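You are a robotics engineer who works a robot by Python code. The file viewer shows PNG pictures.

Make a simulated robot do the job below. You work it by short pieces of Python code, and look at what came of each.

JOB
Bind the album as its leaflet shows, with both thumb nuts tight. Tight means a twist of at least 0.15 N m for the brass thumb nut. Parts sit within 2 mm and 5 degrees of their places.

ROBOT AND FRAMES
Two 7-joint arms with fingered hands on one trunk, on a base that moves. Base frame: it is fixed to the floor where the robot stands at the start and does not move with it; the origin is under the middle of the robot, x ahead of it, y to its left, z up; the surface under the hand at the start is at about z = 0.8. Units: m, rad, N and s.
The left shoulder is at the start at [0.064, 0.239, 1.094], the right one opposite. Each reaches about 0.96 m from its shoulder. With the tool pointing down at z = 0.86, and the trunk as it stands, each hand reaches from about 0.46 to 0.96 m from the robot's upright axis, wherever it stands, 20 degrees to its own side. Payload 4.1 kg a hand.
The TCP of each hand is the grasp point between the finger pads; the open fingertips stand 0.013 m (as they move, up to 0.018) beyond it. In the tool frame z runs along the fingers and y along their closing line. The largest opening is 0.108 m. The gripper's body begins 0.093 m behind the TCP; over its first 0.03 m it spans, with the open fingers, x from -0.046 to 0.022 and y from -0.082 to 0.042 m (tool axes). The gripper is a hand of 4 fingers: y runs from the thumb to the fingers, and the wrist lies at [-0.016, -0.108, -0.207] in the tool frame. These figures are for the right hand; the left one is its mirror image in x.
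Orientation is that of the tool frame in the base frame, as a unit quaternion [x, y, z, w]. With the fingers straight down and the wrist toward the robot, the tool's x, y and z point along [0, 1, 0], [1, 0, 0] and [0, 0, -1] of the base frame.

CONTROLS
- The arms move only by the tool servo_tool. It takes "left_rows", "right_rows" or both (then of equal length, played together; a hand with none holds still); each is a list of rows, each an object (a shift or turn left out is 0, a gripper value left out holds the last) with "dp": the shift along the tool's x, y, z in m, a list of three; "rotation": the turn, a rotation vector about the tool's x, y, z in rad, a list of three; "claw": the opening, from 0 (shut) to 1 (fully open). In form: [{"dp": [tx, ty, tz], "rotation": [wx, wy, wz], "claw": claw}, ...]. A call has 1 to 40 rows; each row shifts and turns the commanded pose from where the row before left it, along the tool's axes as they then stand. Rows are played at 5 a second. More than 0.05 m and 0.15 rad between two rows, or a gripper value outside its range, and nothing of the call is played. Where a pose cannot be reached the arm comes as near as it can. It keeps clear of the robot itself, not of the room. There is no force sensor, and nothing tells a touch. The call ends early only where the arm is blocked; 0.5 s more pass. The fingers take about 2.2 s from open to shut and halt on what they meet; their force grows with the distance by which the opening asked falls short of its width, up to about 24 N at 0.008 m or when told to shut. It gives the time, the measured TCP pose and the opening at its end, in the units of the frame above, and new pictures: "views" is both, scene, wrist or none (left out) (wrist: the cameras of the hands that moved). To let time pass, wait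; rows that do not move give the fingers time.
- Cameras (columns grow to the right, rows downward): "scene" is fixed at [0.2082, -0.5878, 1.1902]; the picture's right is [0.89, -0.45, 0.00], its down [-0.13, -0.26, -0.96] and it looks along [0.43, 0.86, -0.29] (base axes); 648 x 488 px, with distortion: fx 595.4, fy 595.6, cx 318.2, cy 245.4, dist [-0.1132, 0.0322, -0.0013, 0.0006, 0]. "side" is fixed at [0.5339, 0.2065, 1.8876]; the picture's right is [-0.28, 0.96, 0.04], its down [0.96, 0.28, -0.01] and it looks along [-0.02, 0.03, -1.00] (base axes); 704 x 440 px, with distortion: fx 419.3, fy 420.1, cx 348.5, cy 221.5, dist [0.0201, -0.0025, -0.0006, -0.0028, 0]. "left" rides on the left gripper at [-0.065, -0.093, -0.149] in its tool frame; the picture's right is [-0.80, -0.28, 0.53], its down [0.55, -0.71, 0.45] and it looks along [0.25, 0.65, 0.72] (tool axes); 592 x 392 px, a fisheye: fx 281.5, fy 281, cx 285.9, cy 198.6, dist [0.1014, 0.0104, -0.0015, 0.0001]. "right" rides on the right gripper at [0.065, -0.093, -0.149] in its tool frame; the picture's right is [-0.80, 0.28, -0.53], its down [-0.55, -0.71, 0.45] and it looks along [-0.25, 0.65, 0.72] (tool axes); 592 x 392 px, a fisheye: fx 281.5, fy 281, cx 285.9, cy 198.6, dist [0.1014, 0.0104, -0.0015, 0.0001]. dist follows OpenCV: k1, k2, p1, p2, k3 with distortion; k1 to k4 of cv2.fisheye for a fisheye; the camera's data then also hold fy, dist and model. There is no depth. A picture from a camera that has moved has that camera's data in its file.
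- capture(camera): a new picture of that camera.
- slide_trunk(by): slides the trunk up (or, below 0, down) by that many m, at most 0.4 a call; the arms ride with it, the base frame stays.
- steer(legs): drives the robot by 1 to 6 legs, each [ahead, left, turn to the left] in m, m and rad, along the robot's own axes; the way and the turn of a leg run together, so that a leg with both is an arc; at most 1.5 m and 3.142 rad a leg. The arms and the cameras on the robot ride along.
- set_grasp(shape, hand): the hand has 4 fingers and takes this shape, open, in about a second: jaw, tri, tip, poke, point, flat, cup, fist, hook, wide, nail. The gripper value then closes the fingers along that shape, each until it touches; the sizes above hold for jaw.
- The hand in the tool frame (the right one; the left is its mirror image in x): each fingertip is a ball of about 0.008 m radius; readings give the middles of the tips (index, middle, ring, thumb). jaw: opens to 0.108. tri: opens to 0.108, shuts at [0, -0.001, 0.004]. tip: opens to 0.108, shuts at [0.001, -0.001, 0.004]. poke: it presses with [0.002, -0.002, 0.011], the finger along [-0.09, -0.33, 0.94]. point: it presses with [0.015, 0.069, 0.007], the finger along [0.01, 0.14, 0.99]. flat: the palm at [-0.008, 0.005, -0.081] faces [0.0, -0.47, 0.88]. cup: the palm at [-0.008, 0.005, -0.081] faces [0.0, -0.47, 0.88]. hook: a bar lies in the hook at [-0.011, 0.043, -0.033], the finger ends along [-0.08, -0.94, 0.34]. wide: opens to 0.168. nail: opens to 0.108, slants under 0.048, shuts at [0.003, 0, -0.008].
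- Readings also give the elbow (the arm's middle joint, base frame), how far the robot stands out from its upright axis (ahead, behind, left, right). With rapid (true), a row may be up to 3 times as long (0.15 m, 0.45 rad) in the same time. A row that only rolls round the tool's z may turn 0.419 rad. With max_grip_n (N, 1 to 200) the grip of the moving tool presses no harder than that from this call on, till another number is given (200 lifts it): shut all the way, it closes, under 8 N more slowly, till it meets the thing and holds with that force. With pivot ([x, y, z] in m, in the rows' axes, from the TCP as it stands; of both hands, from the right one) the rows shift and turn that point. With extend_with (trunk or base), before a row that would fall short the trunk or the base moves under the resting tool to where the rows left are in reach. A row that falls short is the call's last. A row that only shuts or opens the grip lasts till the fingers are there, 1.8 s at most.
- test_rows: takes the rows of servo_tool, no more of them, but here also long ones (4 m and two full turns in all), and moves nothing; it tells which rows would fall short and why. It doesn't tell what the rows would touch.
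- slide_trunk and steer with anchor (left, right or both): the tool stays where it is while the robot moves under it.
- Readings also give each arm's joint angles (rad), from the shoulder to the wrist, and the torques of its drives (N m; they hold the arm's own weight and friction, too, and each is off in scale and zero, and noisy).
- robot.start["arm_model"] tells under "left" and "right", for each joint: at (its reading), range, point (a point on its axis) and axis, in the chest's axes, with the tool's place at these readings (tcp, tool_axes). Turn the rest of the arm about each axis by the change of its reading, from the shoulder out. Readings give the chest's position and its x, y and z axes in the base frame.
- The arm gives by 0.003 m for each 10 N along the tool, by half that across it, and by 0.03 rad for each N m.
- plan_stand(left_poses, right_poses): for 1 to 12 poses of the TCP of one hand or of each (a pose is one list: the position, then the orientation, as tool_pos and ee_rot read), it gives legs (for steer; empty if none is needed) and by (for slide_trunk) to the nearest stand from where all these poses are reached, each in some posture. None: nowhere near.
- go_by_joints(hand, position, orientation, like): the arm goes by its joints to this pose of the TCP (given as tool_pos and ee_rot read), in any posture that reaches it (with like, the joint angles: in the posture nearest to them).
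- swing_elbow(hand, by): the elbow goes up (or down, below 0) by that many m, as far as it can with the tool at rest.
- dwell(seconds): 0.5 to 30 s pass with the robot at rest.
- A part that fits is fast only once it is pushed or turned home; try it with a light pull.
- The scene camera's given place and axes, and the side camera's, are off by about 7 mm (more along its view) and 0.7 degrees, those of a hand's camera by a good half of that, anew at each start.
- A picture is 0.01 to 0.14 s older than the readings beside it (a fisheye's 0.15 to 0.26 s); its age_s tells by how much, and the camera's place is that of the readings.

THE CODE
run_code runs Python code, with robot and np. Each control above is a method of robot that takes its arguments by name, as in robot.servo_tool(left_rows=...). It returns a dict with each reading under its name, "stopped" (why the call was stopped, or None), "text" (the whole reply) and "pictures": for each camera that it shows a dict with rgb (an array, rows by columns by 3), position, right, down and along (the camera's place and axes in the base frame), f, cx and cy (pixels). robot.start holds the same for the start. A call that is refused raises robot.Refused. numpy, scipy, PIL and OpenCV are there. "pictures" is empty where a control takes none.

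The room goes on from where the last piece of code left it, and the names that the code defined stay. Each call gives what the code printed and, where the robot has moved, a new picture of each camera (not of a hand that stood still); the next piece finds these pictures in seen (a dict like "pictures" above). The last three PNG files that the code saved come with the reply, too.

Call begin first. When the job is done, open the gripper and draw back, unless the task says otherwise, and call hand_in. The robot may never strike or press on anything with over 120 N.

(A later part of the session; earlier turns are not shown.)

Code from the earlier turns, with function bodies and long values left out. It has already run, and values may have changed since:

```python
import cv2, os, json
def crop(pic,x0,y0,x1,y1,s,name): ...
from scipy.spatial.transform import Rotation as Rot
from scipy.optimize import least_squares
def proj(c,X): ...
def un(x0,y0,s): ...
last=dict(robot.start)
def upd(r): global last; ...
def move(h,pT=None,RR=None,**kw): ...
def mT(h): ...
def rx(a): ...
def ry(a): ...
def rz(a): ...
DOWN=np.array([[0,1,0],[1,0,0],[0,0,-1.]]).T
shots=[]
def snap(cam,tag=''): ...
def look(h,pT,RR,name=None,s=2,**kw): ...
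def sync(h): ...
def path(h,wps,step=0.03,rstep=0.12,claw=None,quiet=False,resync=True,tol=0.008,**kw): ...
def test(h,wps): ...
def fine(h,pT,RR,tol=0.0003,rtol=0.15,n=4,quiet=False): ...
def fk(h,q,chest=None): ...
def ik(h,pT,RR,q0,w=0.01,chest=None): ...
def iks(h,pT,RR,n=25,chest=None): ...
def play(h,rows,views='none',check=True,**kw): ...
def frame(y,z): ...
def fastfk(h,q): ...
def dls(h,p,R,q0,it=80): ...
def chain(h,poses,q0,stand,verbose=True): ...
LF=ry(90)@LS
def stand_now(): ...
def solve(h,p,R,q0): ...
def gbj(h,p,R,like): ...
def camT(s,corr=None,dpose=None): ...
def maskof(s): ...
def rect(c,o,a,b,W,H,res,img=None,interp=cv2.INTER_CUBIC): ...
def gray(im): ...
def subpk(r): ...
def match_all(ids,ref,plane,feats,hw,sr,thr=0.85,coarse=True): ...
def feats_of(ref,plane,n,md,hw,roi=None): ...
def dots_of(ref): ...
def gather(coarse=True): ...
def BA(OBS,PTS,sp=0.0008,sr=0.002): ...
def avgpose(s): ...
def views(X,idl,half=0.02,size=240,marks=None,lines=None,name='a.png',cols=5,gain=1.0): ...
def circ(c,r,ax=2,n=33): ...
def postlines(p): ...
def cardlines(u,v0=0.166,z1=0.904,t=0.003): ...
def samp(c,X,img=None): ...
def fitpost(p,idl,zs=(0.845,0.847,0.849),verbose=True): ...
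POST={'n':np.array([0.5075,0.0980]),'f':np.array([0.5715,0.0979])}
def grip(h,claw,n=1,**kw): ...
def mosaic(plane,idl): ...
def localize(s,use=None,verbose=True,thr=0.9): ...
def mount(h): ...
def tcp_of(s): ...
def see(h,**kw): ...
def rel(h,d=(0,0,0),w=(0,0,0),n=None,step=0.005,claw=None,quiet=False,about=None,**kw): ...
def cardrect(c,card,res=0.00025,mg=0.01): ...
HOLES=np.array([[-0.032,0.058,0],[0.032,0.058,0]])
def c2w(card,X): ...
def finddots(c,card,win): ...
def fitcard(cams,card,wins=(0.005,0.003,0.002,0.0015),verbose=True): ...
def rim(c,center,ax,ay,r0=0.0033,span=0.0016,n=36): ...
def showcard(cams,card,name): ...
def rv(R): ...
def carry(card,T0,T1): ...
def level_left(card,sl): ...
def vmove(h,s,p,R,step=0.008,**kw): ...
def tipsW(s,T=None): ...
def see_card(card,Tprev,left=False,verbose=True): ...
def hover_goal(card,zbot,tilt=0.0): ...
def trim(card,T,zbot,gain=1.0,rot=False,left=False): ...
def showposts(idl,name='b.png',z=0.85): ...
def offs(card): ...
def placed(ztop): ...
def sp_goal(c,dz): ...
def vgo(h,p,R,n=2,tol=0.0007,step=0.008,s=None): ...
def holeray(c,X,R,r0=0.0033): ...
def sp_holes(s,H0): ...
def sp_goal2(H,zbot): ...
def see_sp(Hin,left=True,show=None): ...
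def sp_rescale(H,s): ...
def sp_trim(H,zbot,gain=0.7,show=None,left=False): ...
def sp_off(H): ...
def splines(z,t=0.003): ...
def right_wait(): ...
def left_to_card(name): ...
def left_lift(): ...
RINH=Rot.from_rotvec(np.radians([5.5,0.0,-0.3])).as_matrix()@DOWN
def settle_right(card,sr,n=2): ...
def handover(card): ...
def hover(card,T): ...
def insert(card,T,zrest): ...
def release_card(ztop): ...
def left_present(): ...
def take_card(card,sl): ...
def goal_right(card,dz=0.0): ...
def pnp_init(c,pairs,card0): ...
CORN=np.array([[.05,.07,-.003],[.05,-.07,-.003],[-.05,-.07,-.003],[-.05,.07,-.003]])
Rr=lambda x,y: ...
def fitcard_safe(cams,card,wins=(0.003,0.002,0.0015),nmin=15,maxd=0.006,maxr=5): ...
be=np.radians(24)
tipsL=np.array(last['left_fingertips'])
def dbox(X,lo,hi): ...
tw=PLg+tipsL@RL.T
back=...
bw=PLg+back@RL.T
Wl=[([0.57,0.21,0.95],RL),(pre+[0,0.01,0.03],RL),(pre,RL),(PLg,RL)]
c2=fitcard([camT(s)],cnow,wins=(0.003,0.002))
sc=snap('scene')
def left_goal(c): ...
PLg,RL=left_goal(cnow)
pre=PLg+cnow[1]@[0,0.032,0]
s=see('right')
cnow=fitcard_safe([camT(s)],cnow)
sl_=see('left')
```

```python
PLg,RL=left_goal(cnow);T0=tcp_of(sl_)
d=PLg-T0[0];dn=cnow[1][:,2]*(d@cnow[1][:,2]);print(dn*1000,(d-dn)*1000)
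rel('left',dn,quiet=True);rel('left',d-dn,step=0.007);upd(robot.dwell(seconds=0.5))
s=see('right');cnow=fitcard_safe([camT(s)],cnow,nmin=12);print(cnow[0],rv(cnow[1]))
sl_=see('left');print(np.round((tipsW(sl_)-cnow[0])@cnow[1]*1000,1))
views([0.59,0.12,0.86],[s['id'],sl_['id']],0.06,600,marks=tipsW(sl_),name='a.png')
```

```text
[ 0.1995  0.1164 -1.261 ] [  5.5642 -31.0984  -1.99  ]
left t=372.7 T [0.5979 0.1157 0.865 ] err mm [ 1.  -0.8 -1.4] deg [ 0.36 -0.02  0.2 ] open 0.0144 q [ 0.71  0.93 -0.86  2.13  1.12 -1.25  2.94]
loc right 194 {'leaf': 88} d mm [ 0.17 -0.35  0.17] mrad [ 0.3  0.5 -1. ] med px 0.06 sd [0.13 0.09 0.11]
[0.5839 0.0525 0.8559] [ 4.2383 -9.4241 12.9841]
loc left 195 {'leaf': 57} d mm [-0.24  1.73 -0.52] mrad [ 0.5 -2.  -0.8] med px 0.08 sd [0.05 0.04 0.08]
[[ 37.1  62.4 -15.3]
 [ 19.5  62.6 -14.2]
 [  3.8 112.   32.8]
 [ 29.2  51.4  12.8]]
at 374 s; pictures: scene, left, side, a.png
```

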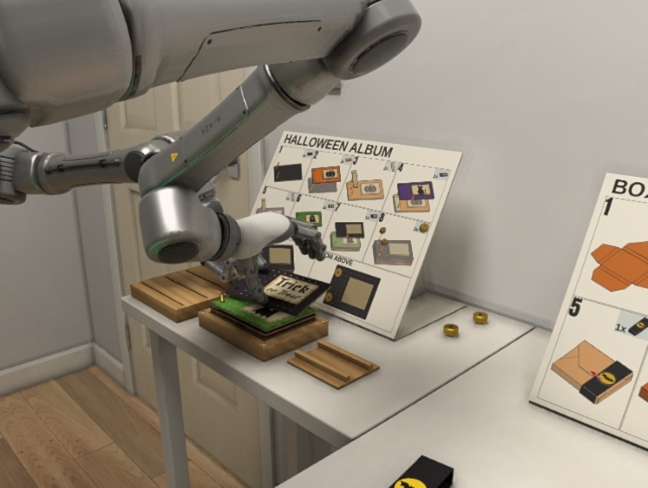

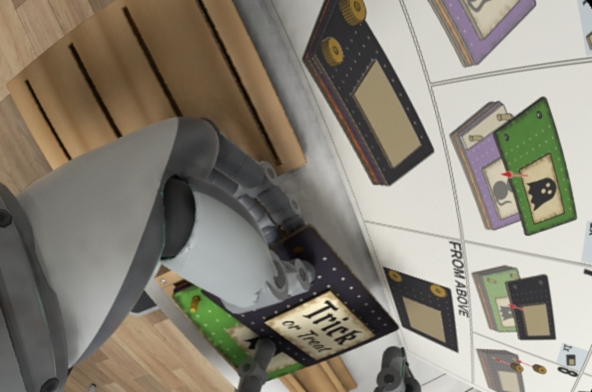

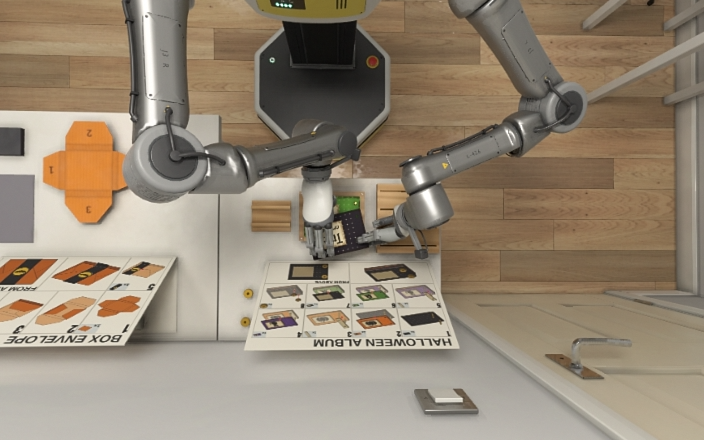

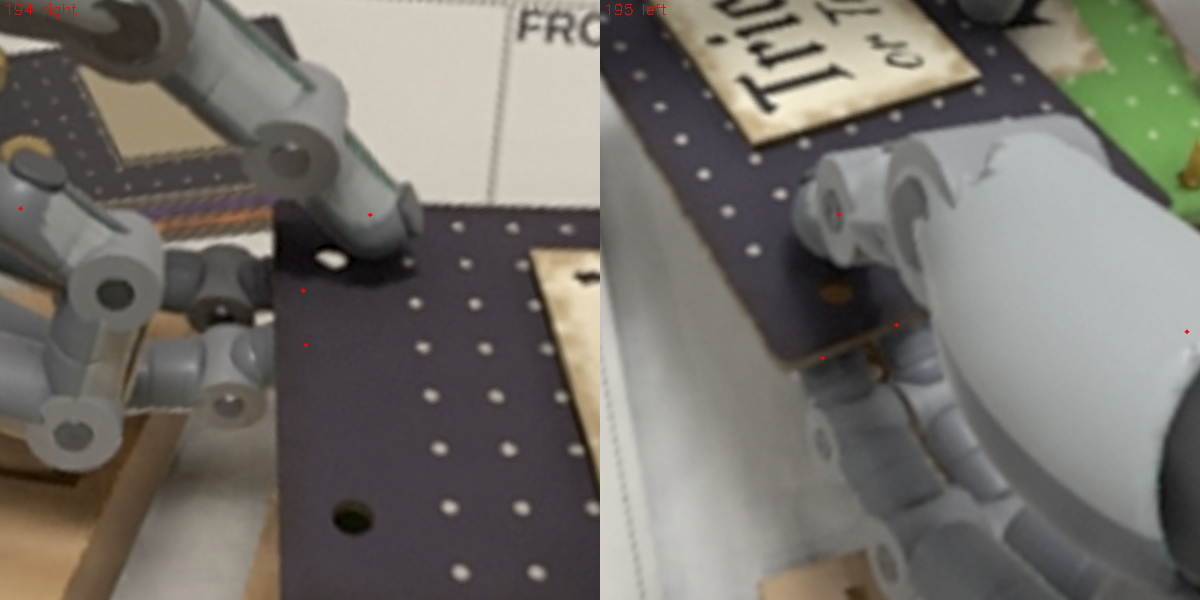

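```python
rel('left',cnow[1]@[0.0005,-0.0025,0],quiet=True)
grip('left',0.0,1,max_grip_n=18);grip('left',0.0,2)
s=see('right');c3=fitcard([camT(s)],cnow,wins=(0.004,0.003,0.002));sl_=see('left');print(np.round((tipsW(sl_)-c3[0])@c3[1]*1000,1))
print(c2w(c3,CORN),(tipsW(s)[3]-c3[0])@c3[1]*1000)
showcard([camT(s),camT(sl_)],c3,'a.png')
```

```text
left open 0.0022 tips [[-9.7, 6.2, 4.1], [9.6, 6.9, 4.3], [26.7, -7.7, -60.1], [-1.0, -9.8, 3.0]]
left open 0.0013 tips [[-8.0, 6.7, 3.8], [9.6, 6.9, 4.3], [26.7, -6.0, -70.1], [-1.7, -7.8, 2.3]]
loc right 196 {'leaf': 86} d mm [0.22 0.2  0.05] mrad [ 0.9  0.4 -0.6] med px 0.06 sd [0.12 0.09 0.11]
card [0.584  0.0522 0.8569] rot deg [ 5.36 -9.   13.14] n [26] med px 0.08 sd [0.14 0.03 0.11]
loc left 197 {'leaf': 57} d mm [ 0.21  1.13 -0.33] mrad [-0.7 -1.6  0.2] med px 0.09 sd [0.04 0.04 0.07]
[[ 36.5  58.   -9.8]
 [ 18.9  57.6  -9.4]
 [  3.7 121.1  32.2]
 [ 30.8  53.7   4.4]]
[[ 0.6162  0.1314  0.8674]
 [ 0.6489 -0.0044  0.857 ]
 [ 0.5527 -0.0263  0.8405]
 [ 0.52    0.1095  0.8509]] [-50.0099  -7.0334   8.2021]
at 377 s; pictures: scene, left, side, a.png
```

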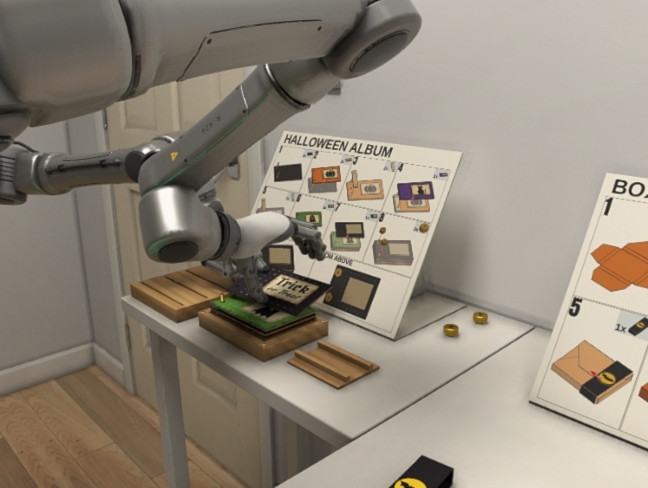

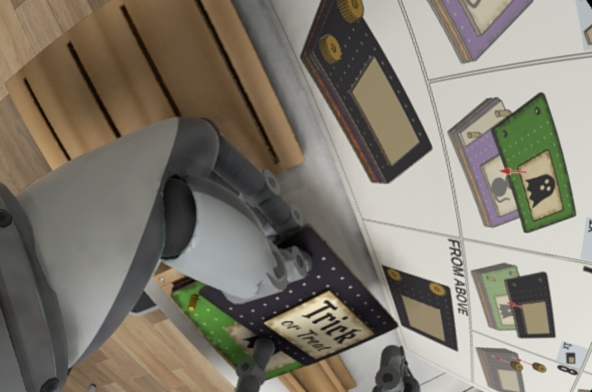

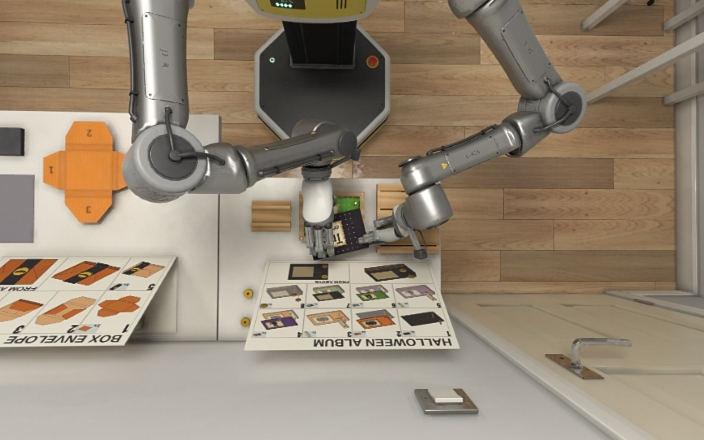

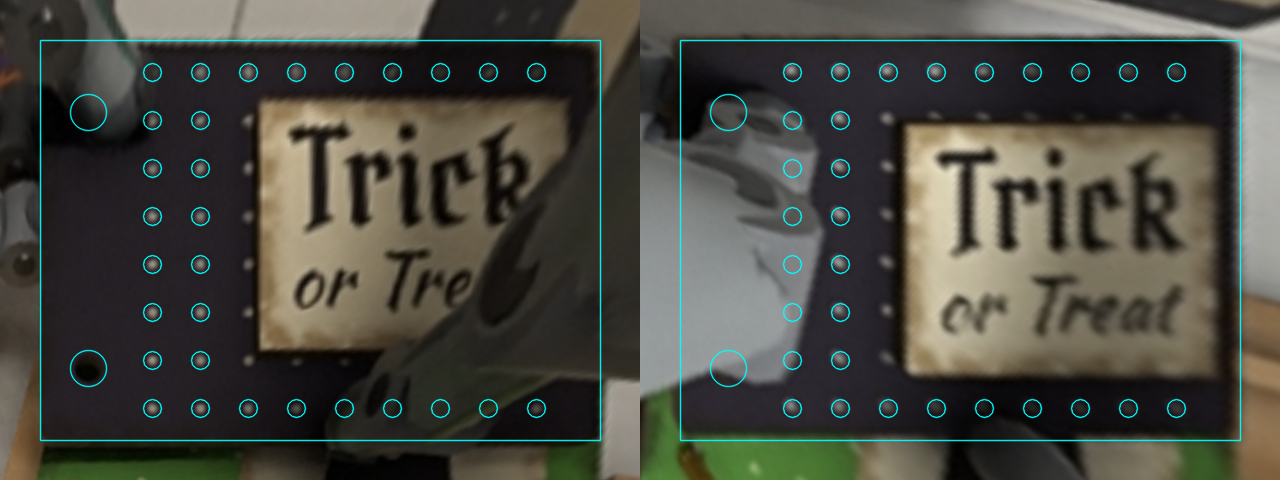

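```python
rel('right',[-0.003,0,0.025],step=0.005)
path('right',[([0.56,0.01,0.96],ry(-15)@DOWN),([0.54,0.01,0.98],DOWN)],step=0.02,claw=1.0);upd(robot.dwell(seconds=0.5))
s=see('right');sl_=see('left');c3=fitcard_safe([camT(sl_)],c3,maxr=8);print(c3[0],rv(c3[1]))
T0=tcp_of(sl_)
rel('left',[0,0,0.02],-12*np.array([0.974,0.227,0]),n=8);upd(robot.dwell(seconds=0.5))
s=see('right');sl_=see('left');crop(sl_,150,150,450,392,3,'a.png');crop(snap('scene'),180,240,400,400,5,'b.png')
```

```text
right t=378.6 T [0.5797 0.0348 0.9104] err mm [ 0.3 -0.4  0.9] deg [-0.02 -0.72 -0.13] open 0.0934 q [ 1.77  0.38 -1.86  2.05 -2.7   1.64 -0.71]
right t=380.2 T [0.5379 0.0086 0.9814] err mm [-2.1 -1.4  1.4] deg [-0.25 -0.05  0.17] open 0.1056 q [ 1.94  0.65 -1.72  1.94 -1.95  1.21 -1.33]
loc right 198 {'leaf': 105, 'scr': 3} d mm [ 0.83  0.04 -0.19] mrad [-0.9  0.2  0.8] med px 0.05 sd [0.08 0.11 0.13]
loc left 199 {'leaf': 57} d mm [ 0.21  1.32 -0.44] mrad [ 0.1 -1.5 -0.5] med px 0.08 sd [0.04 0.04 0.07]
[0.5851 0.0526 0.8564] [ 8.4066 -2.4129 13.3404]
left t=382.9 T [0.5978 0.1131 0.8856] err mm [-0.1 -1.  -0.8] deg [0.18 0.01 0.16] open 0.0005 q [ 0.6   0.96 -0.75  2.14  1.19 -1.07  2.85]
loc right 200 {'leaf': 104, 'scr': 3} d mm [ 0.89 -0.26 -0.27] mrad [-0.2 -0.   0.3] med px 0.05 sd [0.08 0.11 0.14]
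loc left 201 {'leaf': 85} d mm [1.1  1.13 0.  ] mrad [-0.8 -1.5 -0.1] med px 0.10 sd [0.04 0.04 0.06]
at 383 s; pictures: scene, right, left, side, a.png, b.png
```

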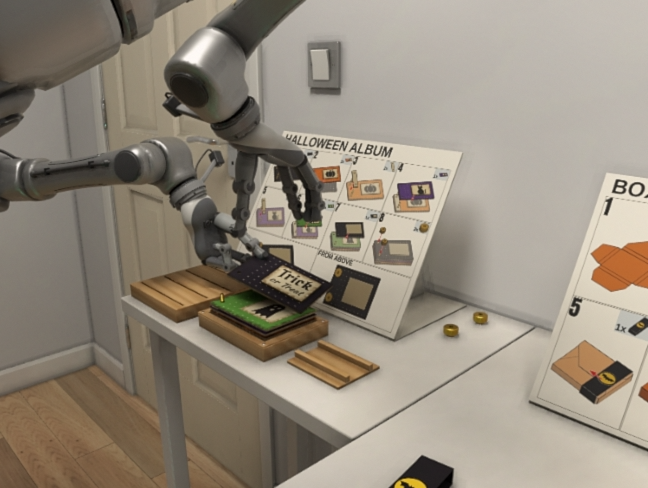

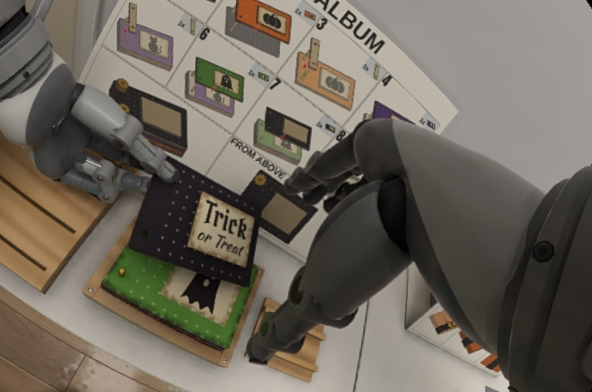

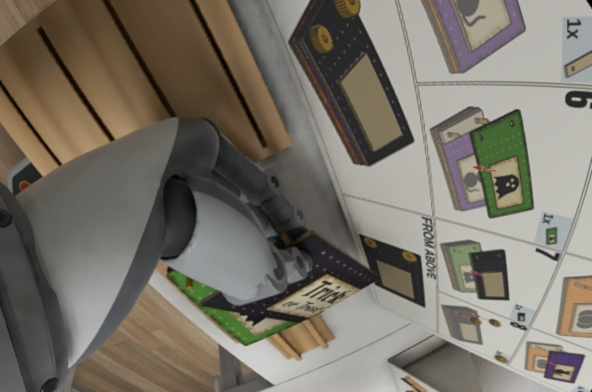

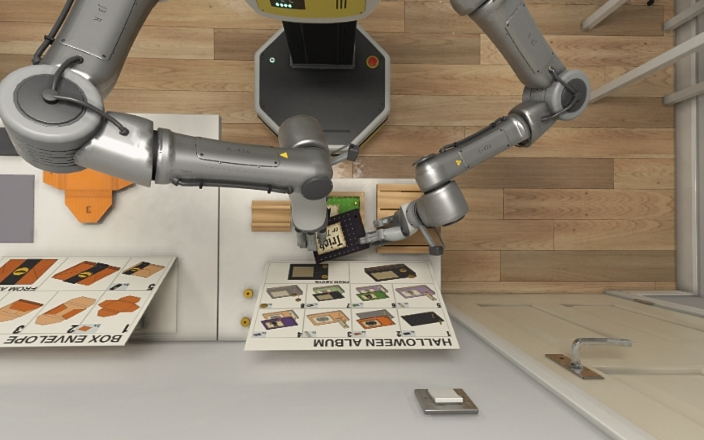

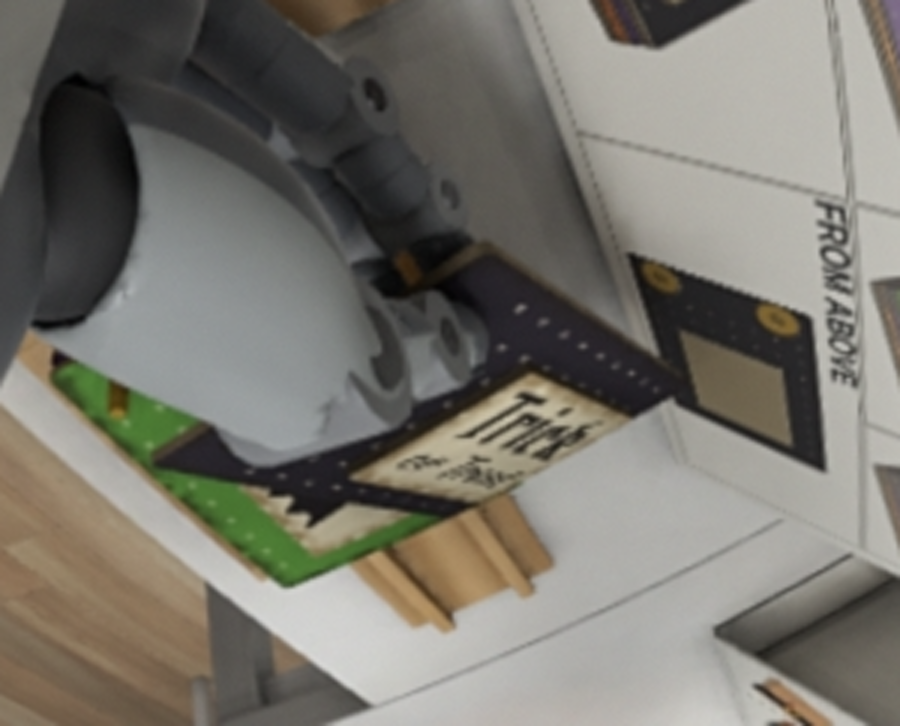

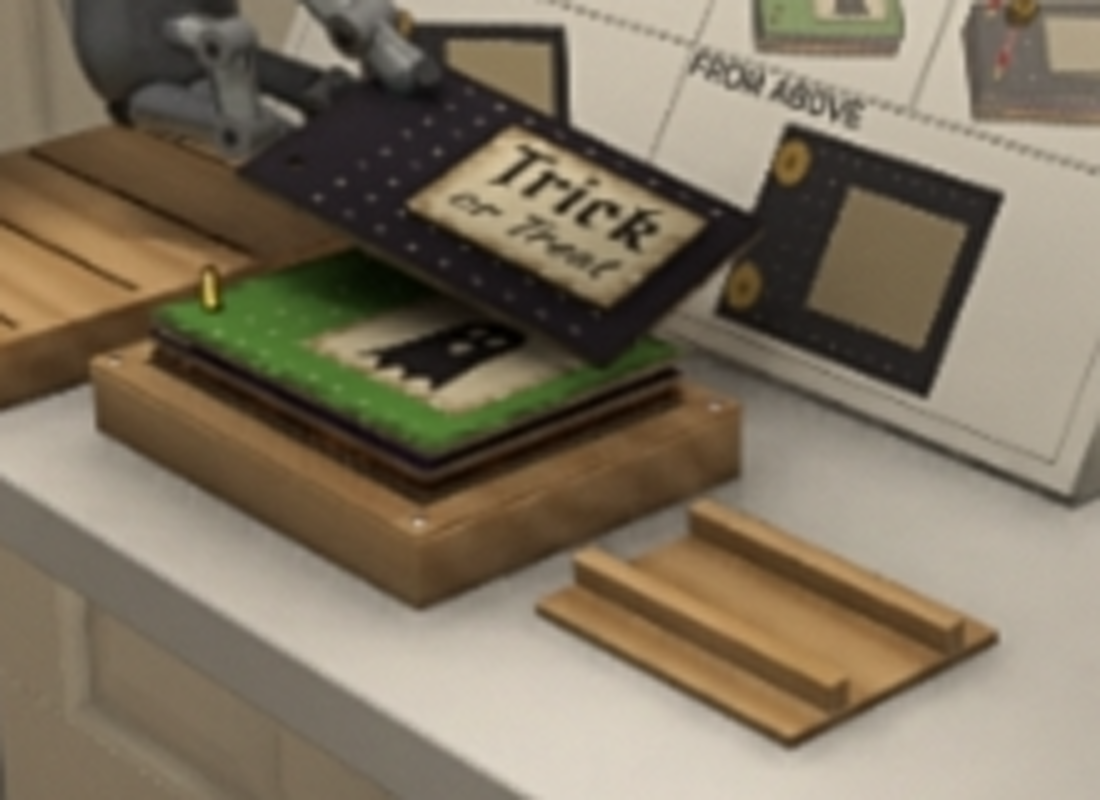

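```python
cR=camT(s)
c4_=pnp_init(cR,[([-.05,.07,0],(128,248)),([-.05,-.07,0],(250,286)),([.05,-.07,0],(259,200)),(HOLES[0],(147,233))],(np.array([0.59,0.06,0.87]),rz(22)@rx(14)))
print(c4_[0],rv(c4_[1]))
c4_=fitcard([cR],c4_,wins=(0.004,0.003,0.002));fitcard([camT(sl_)],c4_,wins=(0.002,0.002))
print(c2w(c4_,CORN));print(np.round((tipsW(sl_)-c4_[0])@c4_[1]*1000,1))
showcard([cR,camT(sl_)],c4_,'a.png')
Rn=c4_[1].T@tcp_of(sl_)[1];print(Rn)
```

```text
pnp res 1.4250778529260515
[0.5812 0.055  0.8929] [25.1766 -2.5505 20.6526]
card [0.5792 0.055  0.8969] rot deg [26.57 -7.97 18.21] n [15] med px 0.72 sd [0.24 0.13 0.49]
Traceback (most recent call last):
  File "code75", line 5, in <module>
    c4_=fitcard([cR],c4_,wins=(0.004,0.003,0.002));fitcard([camT(sl_)],c4_,wins=(0.002,0.002))
                                                   ~~~~~~~^^^^^^^^^^^^^^^^^^^^^^^^^^^^^^^^^^^^
  File "code27", line 26, in fitcard
    s=least_squares(f,np.zeros(6),loss='soft_l1');s=least_squares(f,s.x,loss='cauchy',f_scale=1.5);card=mk(s.x)
  File "code27", line 25, in f
    def f(x): return np.r_[np.concatenate([(proj(c,c2w(mk(x),DOTS[[k for k,_ in o]]))-np.array([u for _,u in o])).ravel() for c,o in use])/0.15,x/10]
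                           ~~~~~~~~~~~~~~^^^^^^^^^^^^^^^^^^^^^^^^^^^^^^^^^^^^^^^^^^^^^^^^^^^^^^^^^^^^^^^^^^^^^^^^^^^^^^^^^^^^^^^^^^^^^^^^^
ValueError: need at least one array to concatenate
at 383 s; pictures: none, as the robot has not moved
```

```python
def pnp_multi(items,card0):
    def mk(x): return (card0[0]+x[:3]*1e-3,cv2.Rodrigues(x[3:]*1e-2)[0]@card0[1])
    s_=least_squares(lambda x:np.r_[np.concatenate([proj(c,c2w(mk(x),X_))[0]-np.array(uv) for c,X_,uv in items]),x/200],np.zeros(6));print('pnp res',np.round(s_.fun[:-6],1));return mk(s_.x)
cL=camT(sl_);cS=camT(shots[-1]);UL=un(150,150,3);US=un(180,240,5)
c4_=pnp_multi([(cR,[-.05,.07,0],(128,248)),(cR,[-.05,-.07,0],(250,286)),(cR,[.05,-.07,0],(259,200)),(cR,HOLES[0],(147,233)),
 (cL,[.05,.07,0],UL(484,250)),(cL,[.05,-.07,0],UL(692,392)),(cL,[-.05,.07,0],UL(153,462)),(cL,[-.05,-.07,0],UL(467,513)),
 (cS,[-.05,.07,0],US(238,170)),(cS,[-.05,-.07,0],US(603,364)),(cS,[.05,-.07,0],US(762,212))],(np.array([0.59,0.06,0.87]),rz(22)@rx(14)))
print(c4_[0],rv(c4_[1]))
c4_=fitcard([cR],c4_,wins=(0.004,0.003,0.002));fitcard([cL],c4_,wins=(0.002,0.002))
print(c2w(c4_,CORN));print(np.round((tipsW(sl_)-c4_[0])@c4_[1]*1000,1))
showcard([cR,cL],c4_,'a.png')
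Rn=c4_[1].T@tcp_of(sl_)[1];print(Rn)
```

```text
pnp res [-0.8 -0.  -0.2 -1.7  3.3  4.1 -1.3 -0.1  0.   0.   3.5 -3.4 -1.5  1.1 -2.5  0.5 -1.3  0.8  2.2 -0.4  2.  -0.2]
[0.5907 0.0533 0.8697] [16.7529 -6.0323 18.1853]
card [0.5893 0.0523 0.8691] rot deg [16.96 -5.11 16.8 ] n [30] med px 0.09 sd [0.14 0.04 0.25]
card [0.5891 0.0527 0.8692] rot deg [16.86 -4.59 16.43] n [19] med px 0.22 sd [0.05 0.23 0.18]
[[ 0.6163  0.1308  0.8919]
 [ 0.6579  0.0028  0.8535]
 [ 0.5625 -0.0244  0.8406]
 [ 0.5209  0.1037  0.879 ]]
[[ 37.9  55.1  -9.7]
 [ 18.9  55.1  -9.3]
 [  2.2 131.   -1.8]
 [ 29.1  57.1   3.8]]
[[-0.9996 -0.0016 -0.0284]
 [ 0.0285 -0.0177 -0.9994]
 [ 0.0011 -0.9998  0.0178]]
at 383 s; pictures: a.png
```

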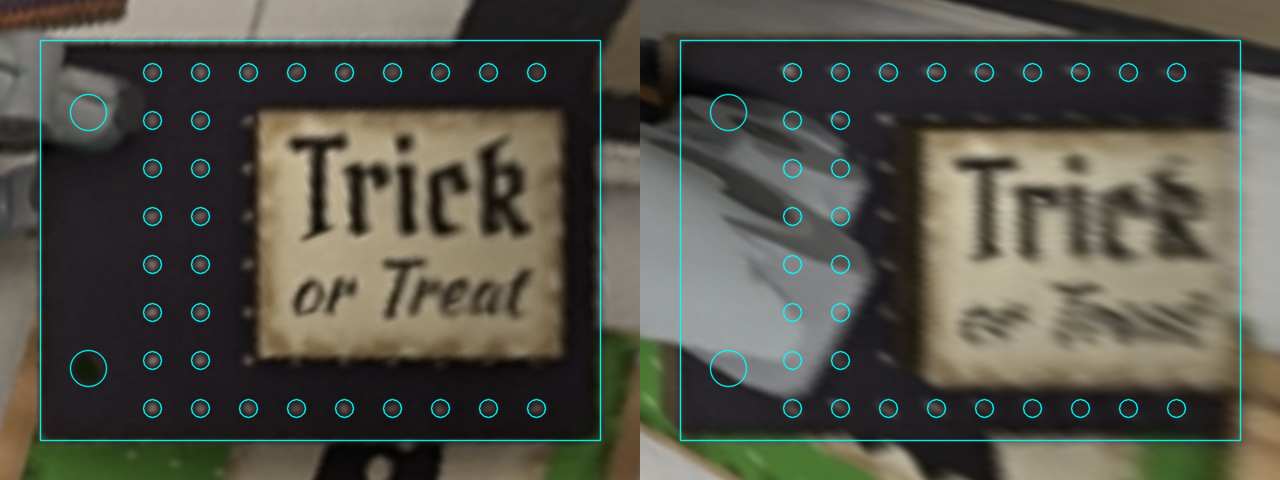

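```python
T0=tcp_of(sl_);card=c4_
rel('left',[0,0,0.012],-0.25*rv(card[1]),n=4,quiet=True)
Rrem=Rot.from_rotvec(np.radians(-0.25*rv(card[1]))).as_matrix()
pc=T0[0]+[0,0,0.012]+Rrem@(card[0]-T0[0]);Rc=Rrem@card[1]
rel('left',np.array([0.540,0.045,0.912])-pc,rv(rx(-1.5)@Rc.T),about=pc,n=12);upd(robot.dwell(seconds=0.5))
s=see('right');sl_=see('left');card=carry(card,T0,tcp_of(sl_));print(card[0],rv(card[1]))
card=fitcard([camT(s)],card,wins=(0.005,0.004,0.003,0.002));fitcard([camT(sl_)],card,wins=(0.002,0.002))
showcard([camT(s),camT(sl_)],card,'a.png')
```

```text
left t=387.7 T [0.5683 0.1045 0.9067] err mm [ 1.   1.1 -1.3] deg [ 0.36 -0.29 -0.11] open 0.0005 q [ 0.57  0.94 -0.62  1.96  1.81 -1.05  2.27]
loc right 203 {'leaf': 106, 'scr': 2} d mm [ 0.86 -0.22 -0.25] mrad [-0.3  0.   0.4] med px 0.06 sd [0.08 0.11 0.14]
loc left 204 {'leaf': 69} d mm [ 0.58  0.03 -0.28] mrad [-1.9 -1.7 -0. ] med px 0.10 sd [0.05 0.06 0.08]
[0.5403 0.0452 0.9123] [-1.5576 -0.3309 -0.1146]
card [0.5407 0.0444 0.9091] rot deg [ 1.63 -0.85  0.56] n [30] med px 0.08 sd [0.07 0.03 0.16]
card [0.541  0.0452 0.9091] rot deg [ 1.4  -0.82  0.55] n [15] med px 0.29 sd [0.18 0.43 0.19]
at 388 s; pictures: scene, left, side, a.png
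```

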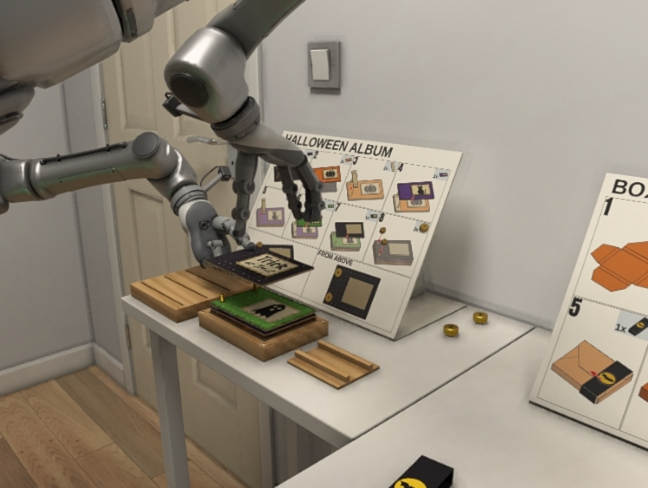

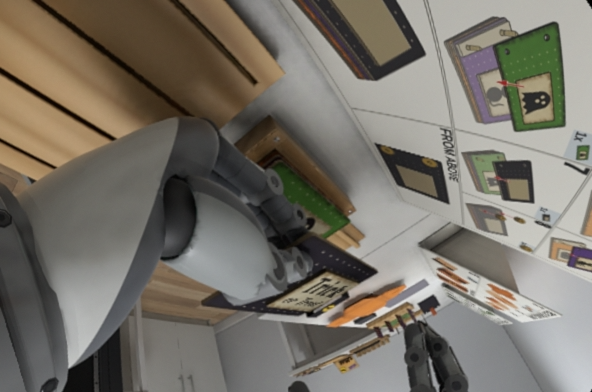

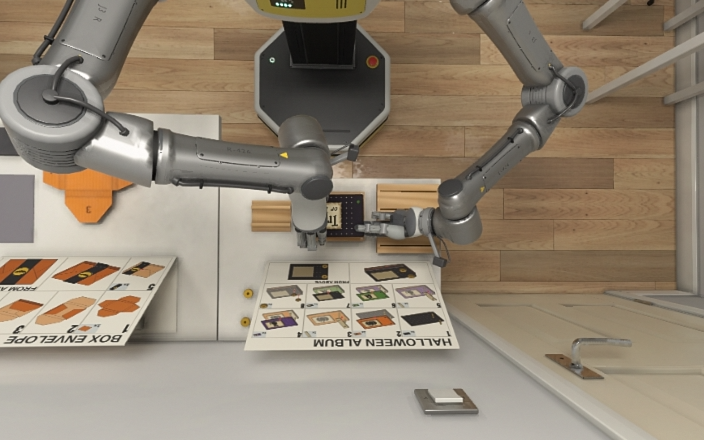

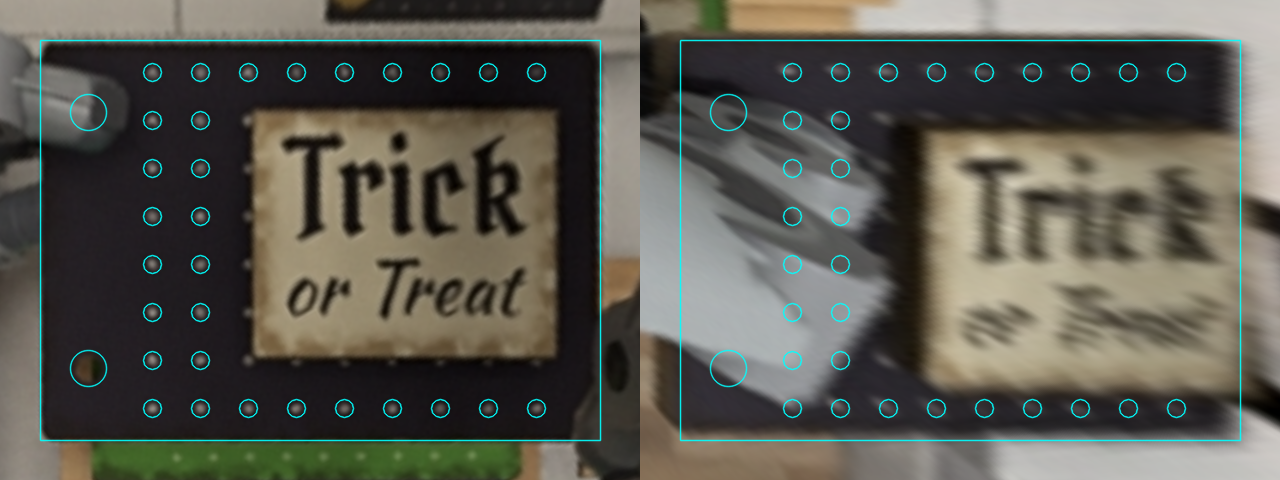

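```python
def goal_right(card,dz=0.0):
    R=card[1]@RINH;return c2w(card,[0,-0.003,-0.0045+dz])[0]-R@np.array([-0.008,0.0005,0.0036]),R
p,R=goal_right(card,0.022);vmove('right',s,p,R,claw=1.0,quiet=True);upd(robot.dwell(seconds=0.5))
sr_=see('right',verbose=False);card=fitcard_safe([camT(sr_)],card);print(card[0],rv(card[1]))
p,R=goal_right(card,0.022);print('off',(tcp_of(sr_)[0]-p)*1000)
p,R=goal_right(card);vmove('right',sr_,p,R,step=0.004,quiet=True);upd(robot.dwell(seconds=0.5))
sr_=see('right',verbose=False);card=fitcard_safe([camT(sr_)],card)
card,sr_=settle_right(card,sr_)
sl_=see('left',verbose=False);views(card[0],[sr_['id'],sl_['id']],0.08,600,marks=tipsW(sr_),name='a.png')
```

```text
[0.5397 0.0449 0.9093] [ 2.0527 -0.0159 -0.2193]
off [-0.4176  0.1699 -0.5822]
off [-0.3 -0.2  1.3] [ 0.8 -0.7 -0.4]
card [0.5387 0.0451 0.9089] rot deg [ 2.34  0.98 -1.44] n [23] med px 0.08 sd [0.08 0.03 0.11]
off [ 1.4 -0.3 -1.6] [-0.3  1.9 -0.8]
card [0.5384 0.0455 0.9098] rot deg [ 1.21  1.11 -1.87] n [23] med px 0.08 sd [0.07 0.03 0.11]
[[ 58.3  14.4  -3.7]
 [ 62.2  -5.1  -5.5]
 [ 63.5 -22.5  -5.1]
 [-61.2  -3.3  -4.4]]
at 395 s; pictures: scene, right, side, a.png
```

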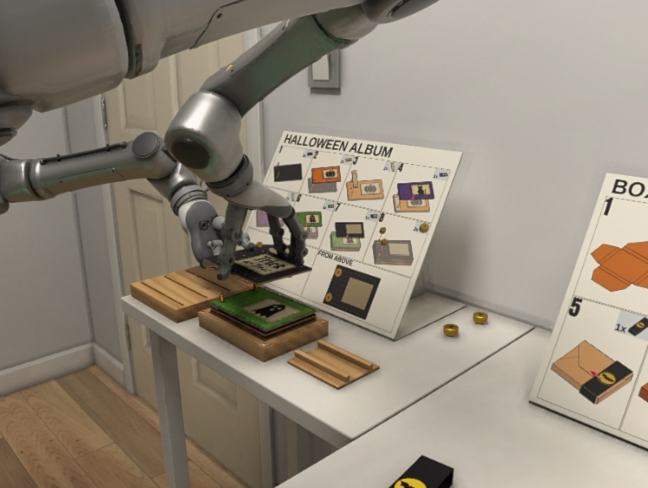

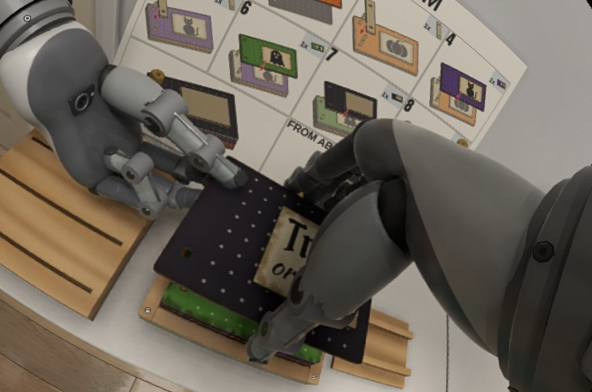

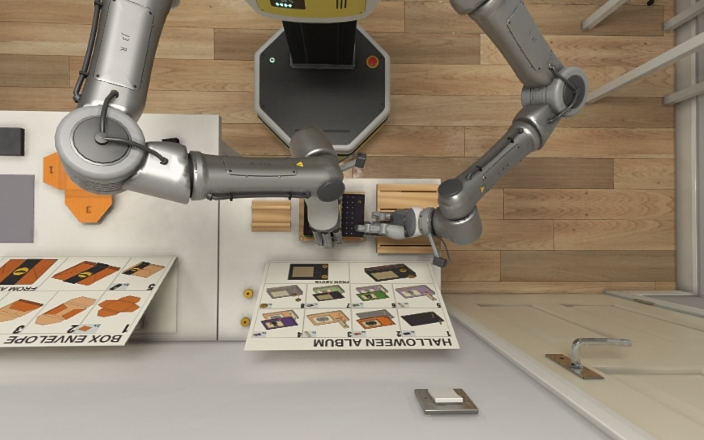

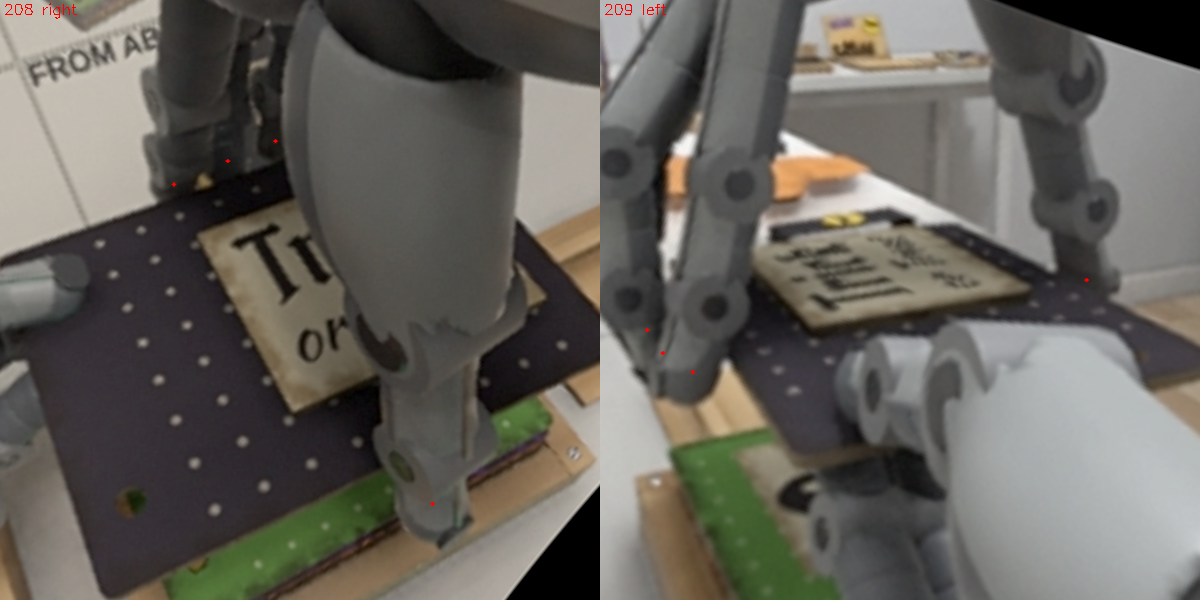

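```python
rel('right',[-0.0005,0,0.0004],quiet=True)
grip('right',0.85,1,max_grip_n=14);grip('right',0.85,2)
sr_=see('right',verbose=False);card=fitcard_safe([camT(sr_)],card);print(card[0],rv(card[1]));print(np.round((tipsW(sr_)-card[0])@card[1]*1000,1))
```

```text
right open 0.0984 tips [[9.4, 57.0, 5.5], [-10.5, 55.9, 4.2], [-28.6, 56.1, -0.4], [-7.0, -55.7, 3.1]]
right open 0.0967 tips [[9.4, 57.0, 5.5], [-9.7, 55.9, 4.0], [-27.7, 53.8, -0.4], [-7.1, -55.8, 2.3]]
[0.5385 0.0459 0.9113] [ 0.2541  1.835  -2.0125]
[[ 56.4  13.8  -5.4]
 [ 55.4  -5.4  -6.6]
 [ 53.4 -23.8  -4.7]
 [-56.3  -3.7  -6.3]]
at 398 s; pictures: scene, right, side
```

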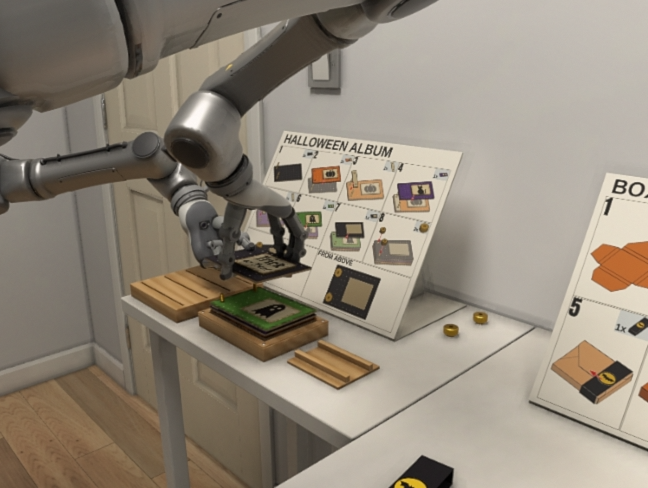

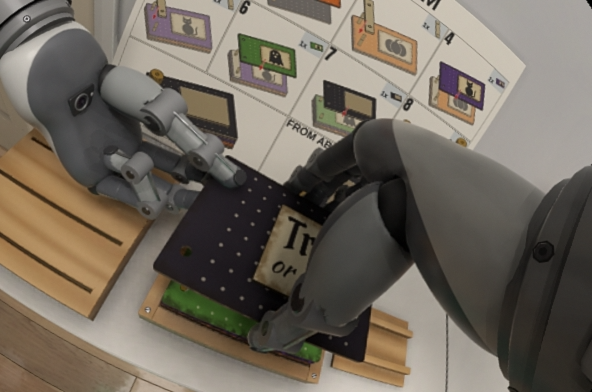

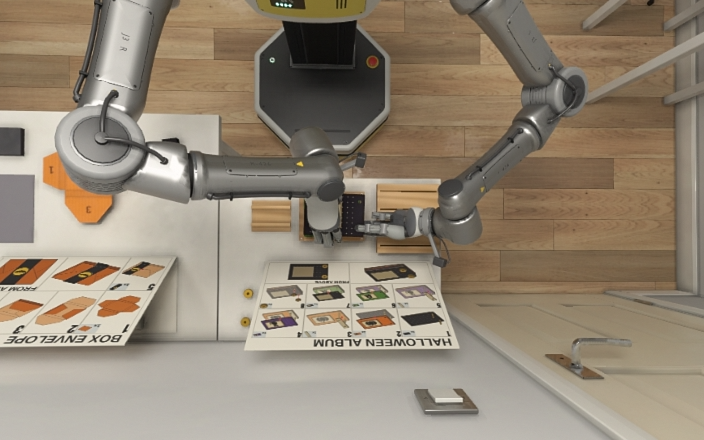

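```python
def see_card(card,Tprev,left=False,verbose=True):
    s=see('right',verbose=False);T=tcp_of(s);card=carry(card,Tprev,T)
    card=fitcard_safe([camT(s)],card,nmin=16,maxd=0.004,maxr=4)
    H=c2w(card,HOLES-[0,0,0.0025]);off=[(H[i,:2]-POST[k])*1000 for i,k in enumerate('nf')]
    inh=T[1].T@(H.mean(0)-T[0])*1000
    if verbose: print(s['id'],'t %.1f'%last['time'],'hole-post n',np.round(off[0],2),'f',np.round(off[1],2),'zbot',np.round(H[:,2]*1000,1),'rot',np.round(rv(card[1]),2),'in hand',np.round(inh,1),np.round(rv(card[1]@DOWN@T[1].T),2),'tipz',np.round(((tipsW(s)-card[0])@card[1])[:,2]*1000,1))
    return card,T,s
T=tcp_of(sr_)
grip('left',0.09,2)
card,T,s=see_card(card,T)
upd(robot.dwell(seconds=1.0));card,T,s=see_card(card,T)
```

```text
left open 0.0096 tips [[-8.8, 10.8, 4.5], [9.8, 9.6, 4.3], [28.7, -4.8, -69.4], [-0.6, -11.0, 2.6]]
211 t 399.4 hole-post n [1.37 6.86] f [1.28 4.41] zbot [907.6 905.6] rot [-1.67  1.85 -2.26] in hand [53.9  1.3 10.5] [-9.79  1.22 -0.27] tipz [-4.3 -7.  -6.4 -6.2]
212 t 400.4 hole-post n [1.2  6.87] f [1.12 4.56] zbot [907.4 905.2] rot [-2.19  2.   -2.12] in hand [53.9  1.3 10.8] [-10.3    1.36  -0.13] tipz [-4.3 -7.2 -6.2 -7. ]
at 400 s; pictures: scene, left, side
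```

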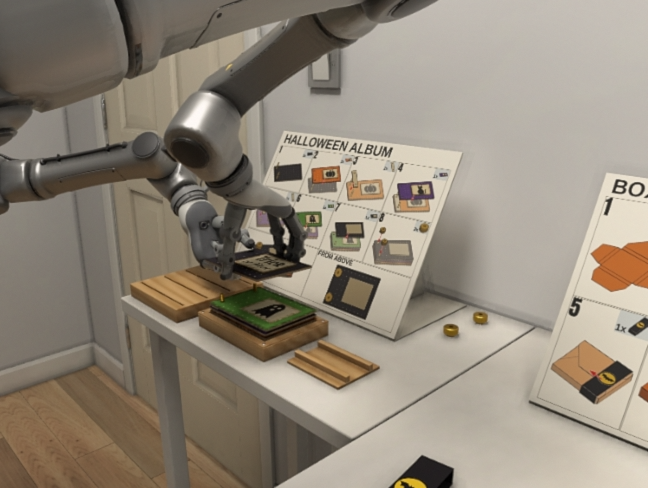

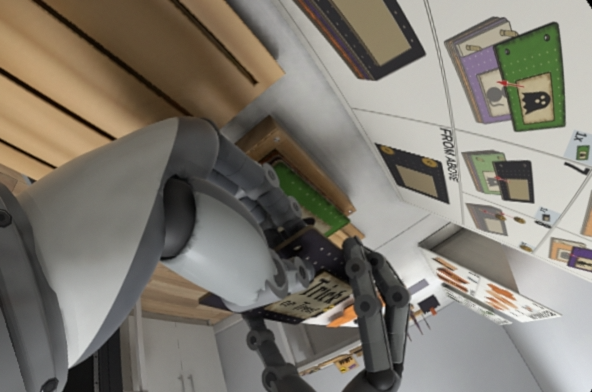

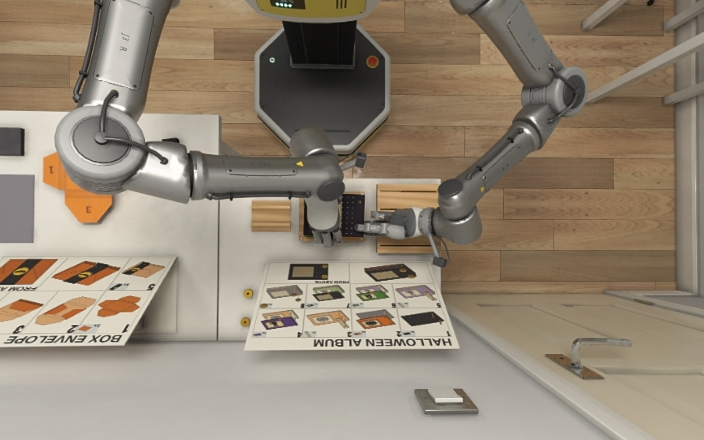

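```python
sl_=see('left',verbose=False);print(np.round((tipsW(sl_)-card[0])@card[1]*1000,1))
grip('left',0.17,2)
card,T,s=see_card(card,T)
upd(robot.dwell(seconds=1.0));card,T,s=see_card(card,T)
sl_=see('left',verbose=False);print(np.round((tipsW(sl_)-card[0])@card[1]*1000,1))
```

```text
[[ 37.3  55.1 -12.7]
 [ 18.3  55.5 -14. ]
 [ -0.3 118.9   5.4]
 [ 27.9  56.9  12. ]]
left open 0.0192 tips [[-9.4, 15.3, 3.8], [9.8, 16.5, 3.7], [27.5, -8.1, -59.7], [0.2, -17.0, 3.5]]
214 t 401.5 hole-post n [1.23 6.82] f [1.15 4.56] zbot [907.6 905.4] rot [-2.    2.03 -2.08] in hand [54.   1.3 10.6] [-10.11   1.37  -0.08] tipz [-4.4 -7.2 -6.2 -5.7]
215 t 402.5 hole-post n [1.22 6.82] f [1.14 4.56] zbot [907.4 905.3] rot [-2.13  1.96 -2.08] in hand [54.   1.3 10.8] [-10.24   1.31  -0.09] tipz [-4.3 -7.2 -6.2 -5.6]
[[ 37.8  55.4 -16.2]
 [ 18.7  55.4 -18.1]
 [ -0.3 118.9   5.3]
 [ 27.   55.9  15.7]]
at 403 s; pictures: scene, left, side
```

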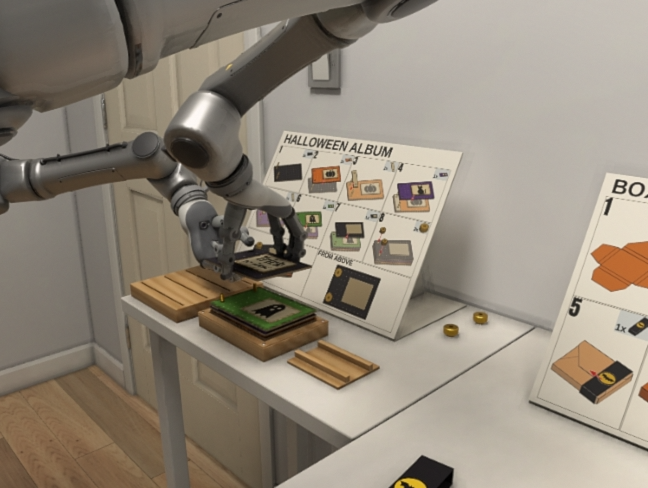

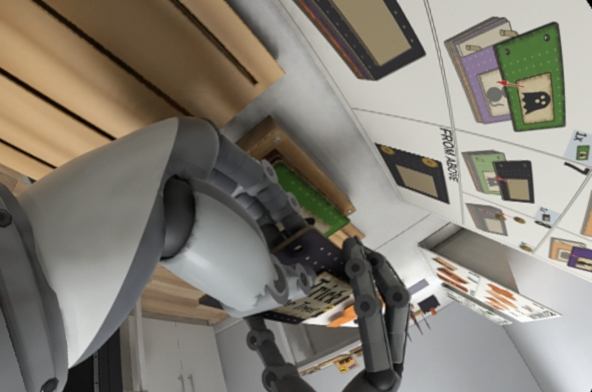

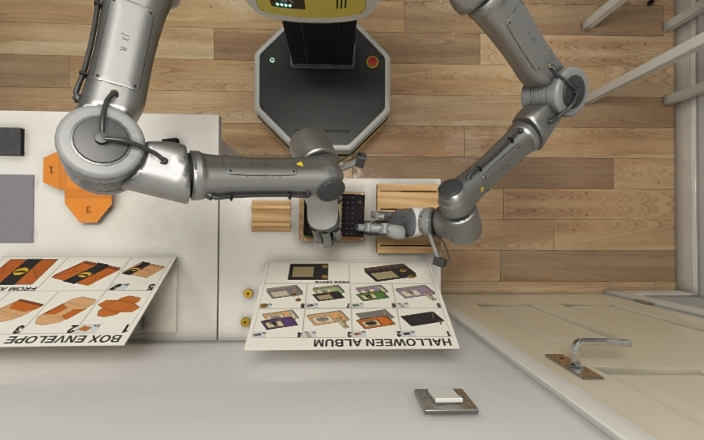

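```python
rel('left',[0.0,0.06,0.0],step=0.015,quiet=True)
OBS3=([0.535,0.215,0.915],rz(-15)@LF)
print(test('left',[OBS3]))
move('left',*OBS3,step=0.02,rstep=0.1)
card,T,s=see_card(card,T)
d,w,H=hover_goal(card,0.866);assert np.abs(w).max()<5 and np.abs(d[:2]).max()<0.012
rel('right',d,w,about=H,step=0.008,quiet=True);upd(robot.dwell(seconds=0.5))
card,T,s=see_card(card,T)
card,T,s=trim(card,T,0.8572,0.8,rot=True)
for i in range(3):
    if offs(card).max()<0.5: break
    card,T,s=trim(card,T,0.8567,0.6)
sl_=see('left');showposts([s['id'],sl_['id']])
```

```text
every row is in reach
left fingertips at the last pose, as now bent (base frame): [[0.459, 0.352, 0.9], [0.441, 0.356, 0.899], [0.439, 0.422, 0.924], [0.451, 0.355, 0.933]]
left t=406.1 T [0.5358 0.2134 0.9153] err mm [ 0.8 -1.6  0.3] deg [-0.34  0.23  0.16] open 0.0192 q [ 0.68  0.99 -0.56  1.64  2.11 -1.63  1.72]
217 t 406.1 hole-post n [1.58 7.12] f [1.5  4.93] zbot [907.5 905.4] rot [-2.22  1.94 -2.01] in hand [54.1  1.3 10.7] [-10.32   1.31  -0.01] tipz [-4.4 -6.7 -6.4 -5.7]
218 t 408.3 hole-post n [-0.11  0.49] f [-0.11  0.67] zbot [864.6 864.4] rot [-1.07  0.18  0.07] in hand [53.8  1.7 11.7] [-11.24   0.96  -0.51] tipz [-3.7 -6.3 -6.6 -5.1]
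cmd [ 0.09 -0.46 -7.35] [ 1.07 -0.18 -0.16]
219 t 410.3 hole-post n [ 0.45 -0.07] f [ 0.45 -0.21] zbot [858.  858.1] rot [ 0.16 -0.09 -0.22] in hand [53.9  1.5 11.4] [-10.98   0.96  -0.33] tipz [-3.8 -6.1 -6.6 -5.1]
cmd [-0.27  0.08 -1.31] [0.   0.   0.13]
220 t 411.5 hole-post n [ 0.72 -0.44] f [ 0.72 -0.8 ] zbot [856.7 856.8] rot [ 0.07 -0.03 -0.42] in hand [53.7  1.7 11.5] [-11.07   1.07  -0.52] tipz [-4.  -6.4 -6.5 -5.1]
cmd [-0.43  0.37 -0.05] [0.   0.   0.33]
221 t 412.7 hole-post n [0.21 0.48] f [0.21 0.87] zbot [856.4 856.4] rot [-0.44  0.    0.25] in hand [53.9  1.6 12. ] [-11.53   0.91  -0.33] tipz [-4.  -6.2 -6.8 -5.1]
cmd [-0.13 -0.41  0.31] [ 0.    0.   -0.34]
222 t 413.9 hole-post n [-0.18 -0.14] f [-0.18  0.28] zbot [856.3 856.3] rot [-0.42 -0.03  0.29] in hand [53.9  1.6 12. ] [-11.52   0.91  -0.33] tipz [-4.  -6.2 -6.8 -5.1]
loc left 223 {'leaf': 35} d mm [-0.04  0.11 -0.65] mrad [ 0.  -0.3  0.5] med px 0.08 sd [0.07 0.14 0.15]
at 414 s; pictures: scene, right, left, side, b.png
```

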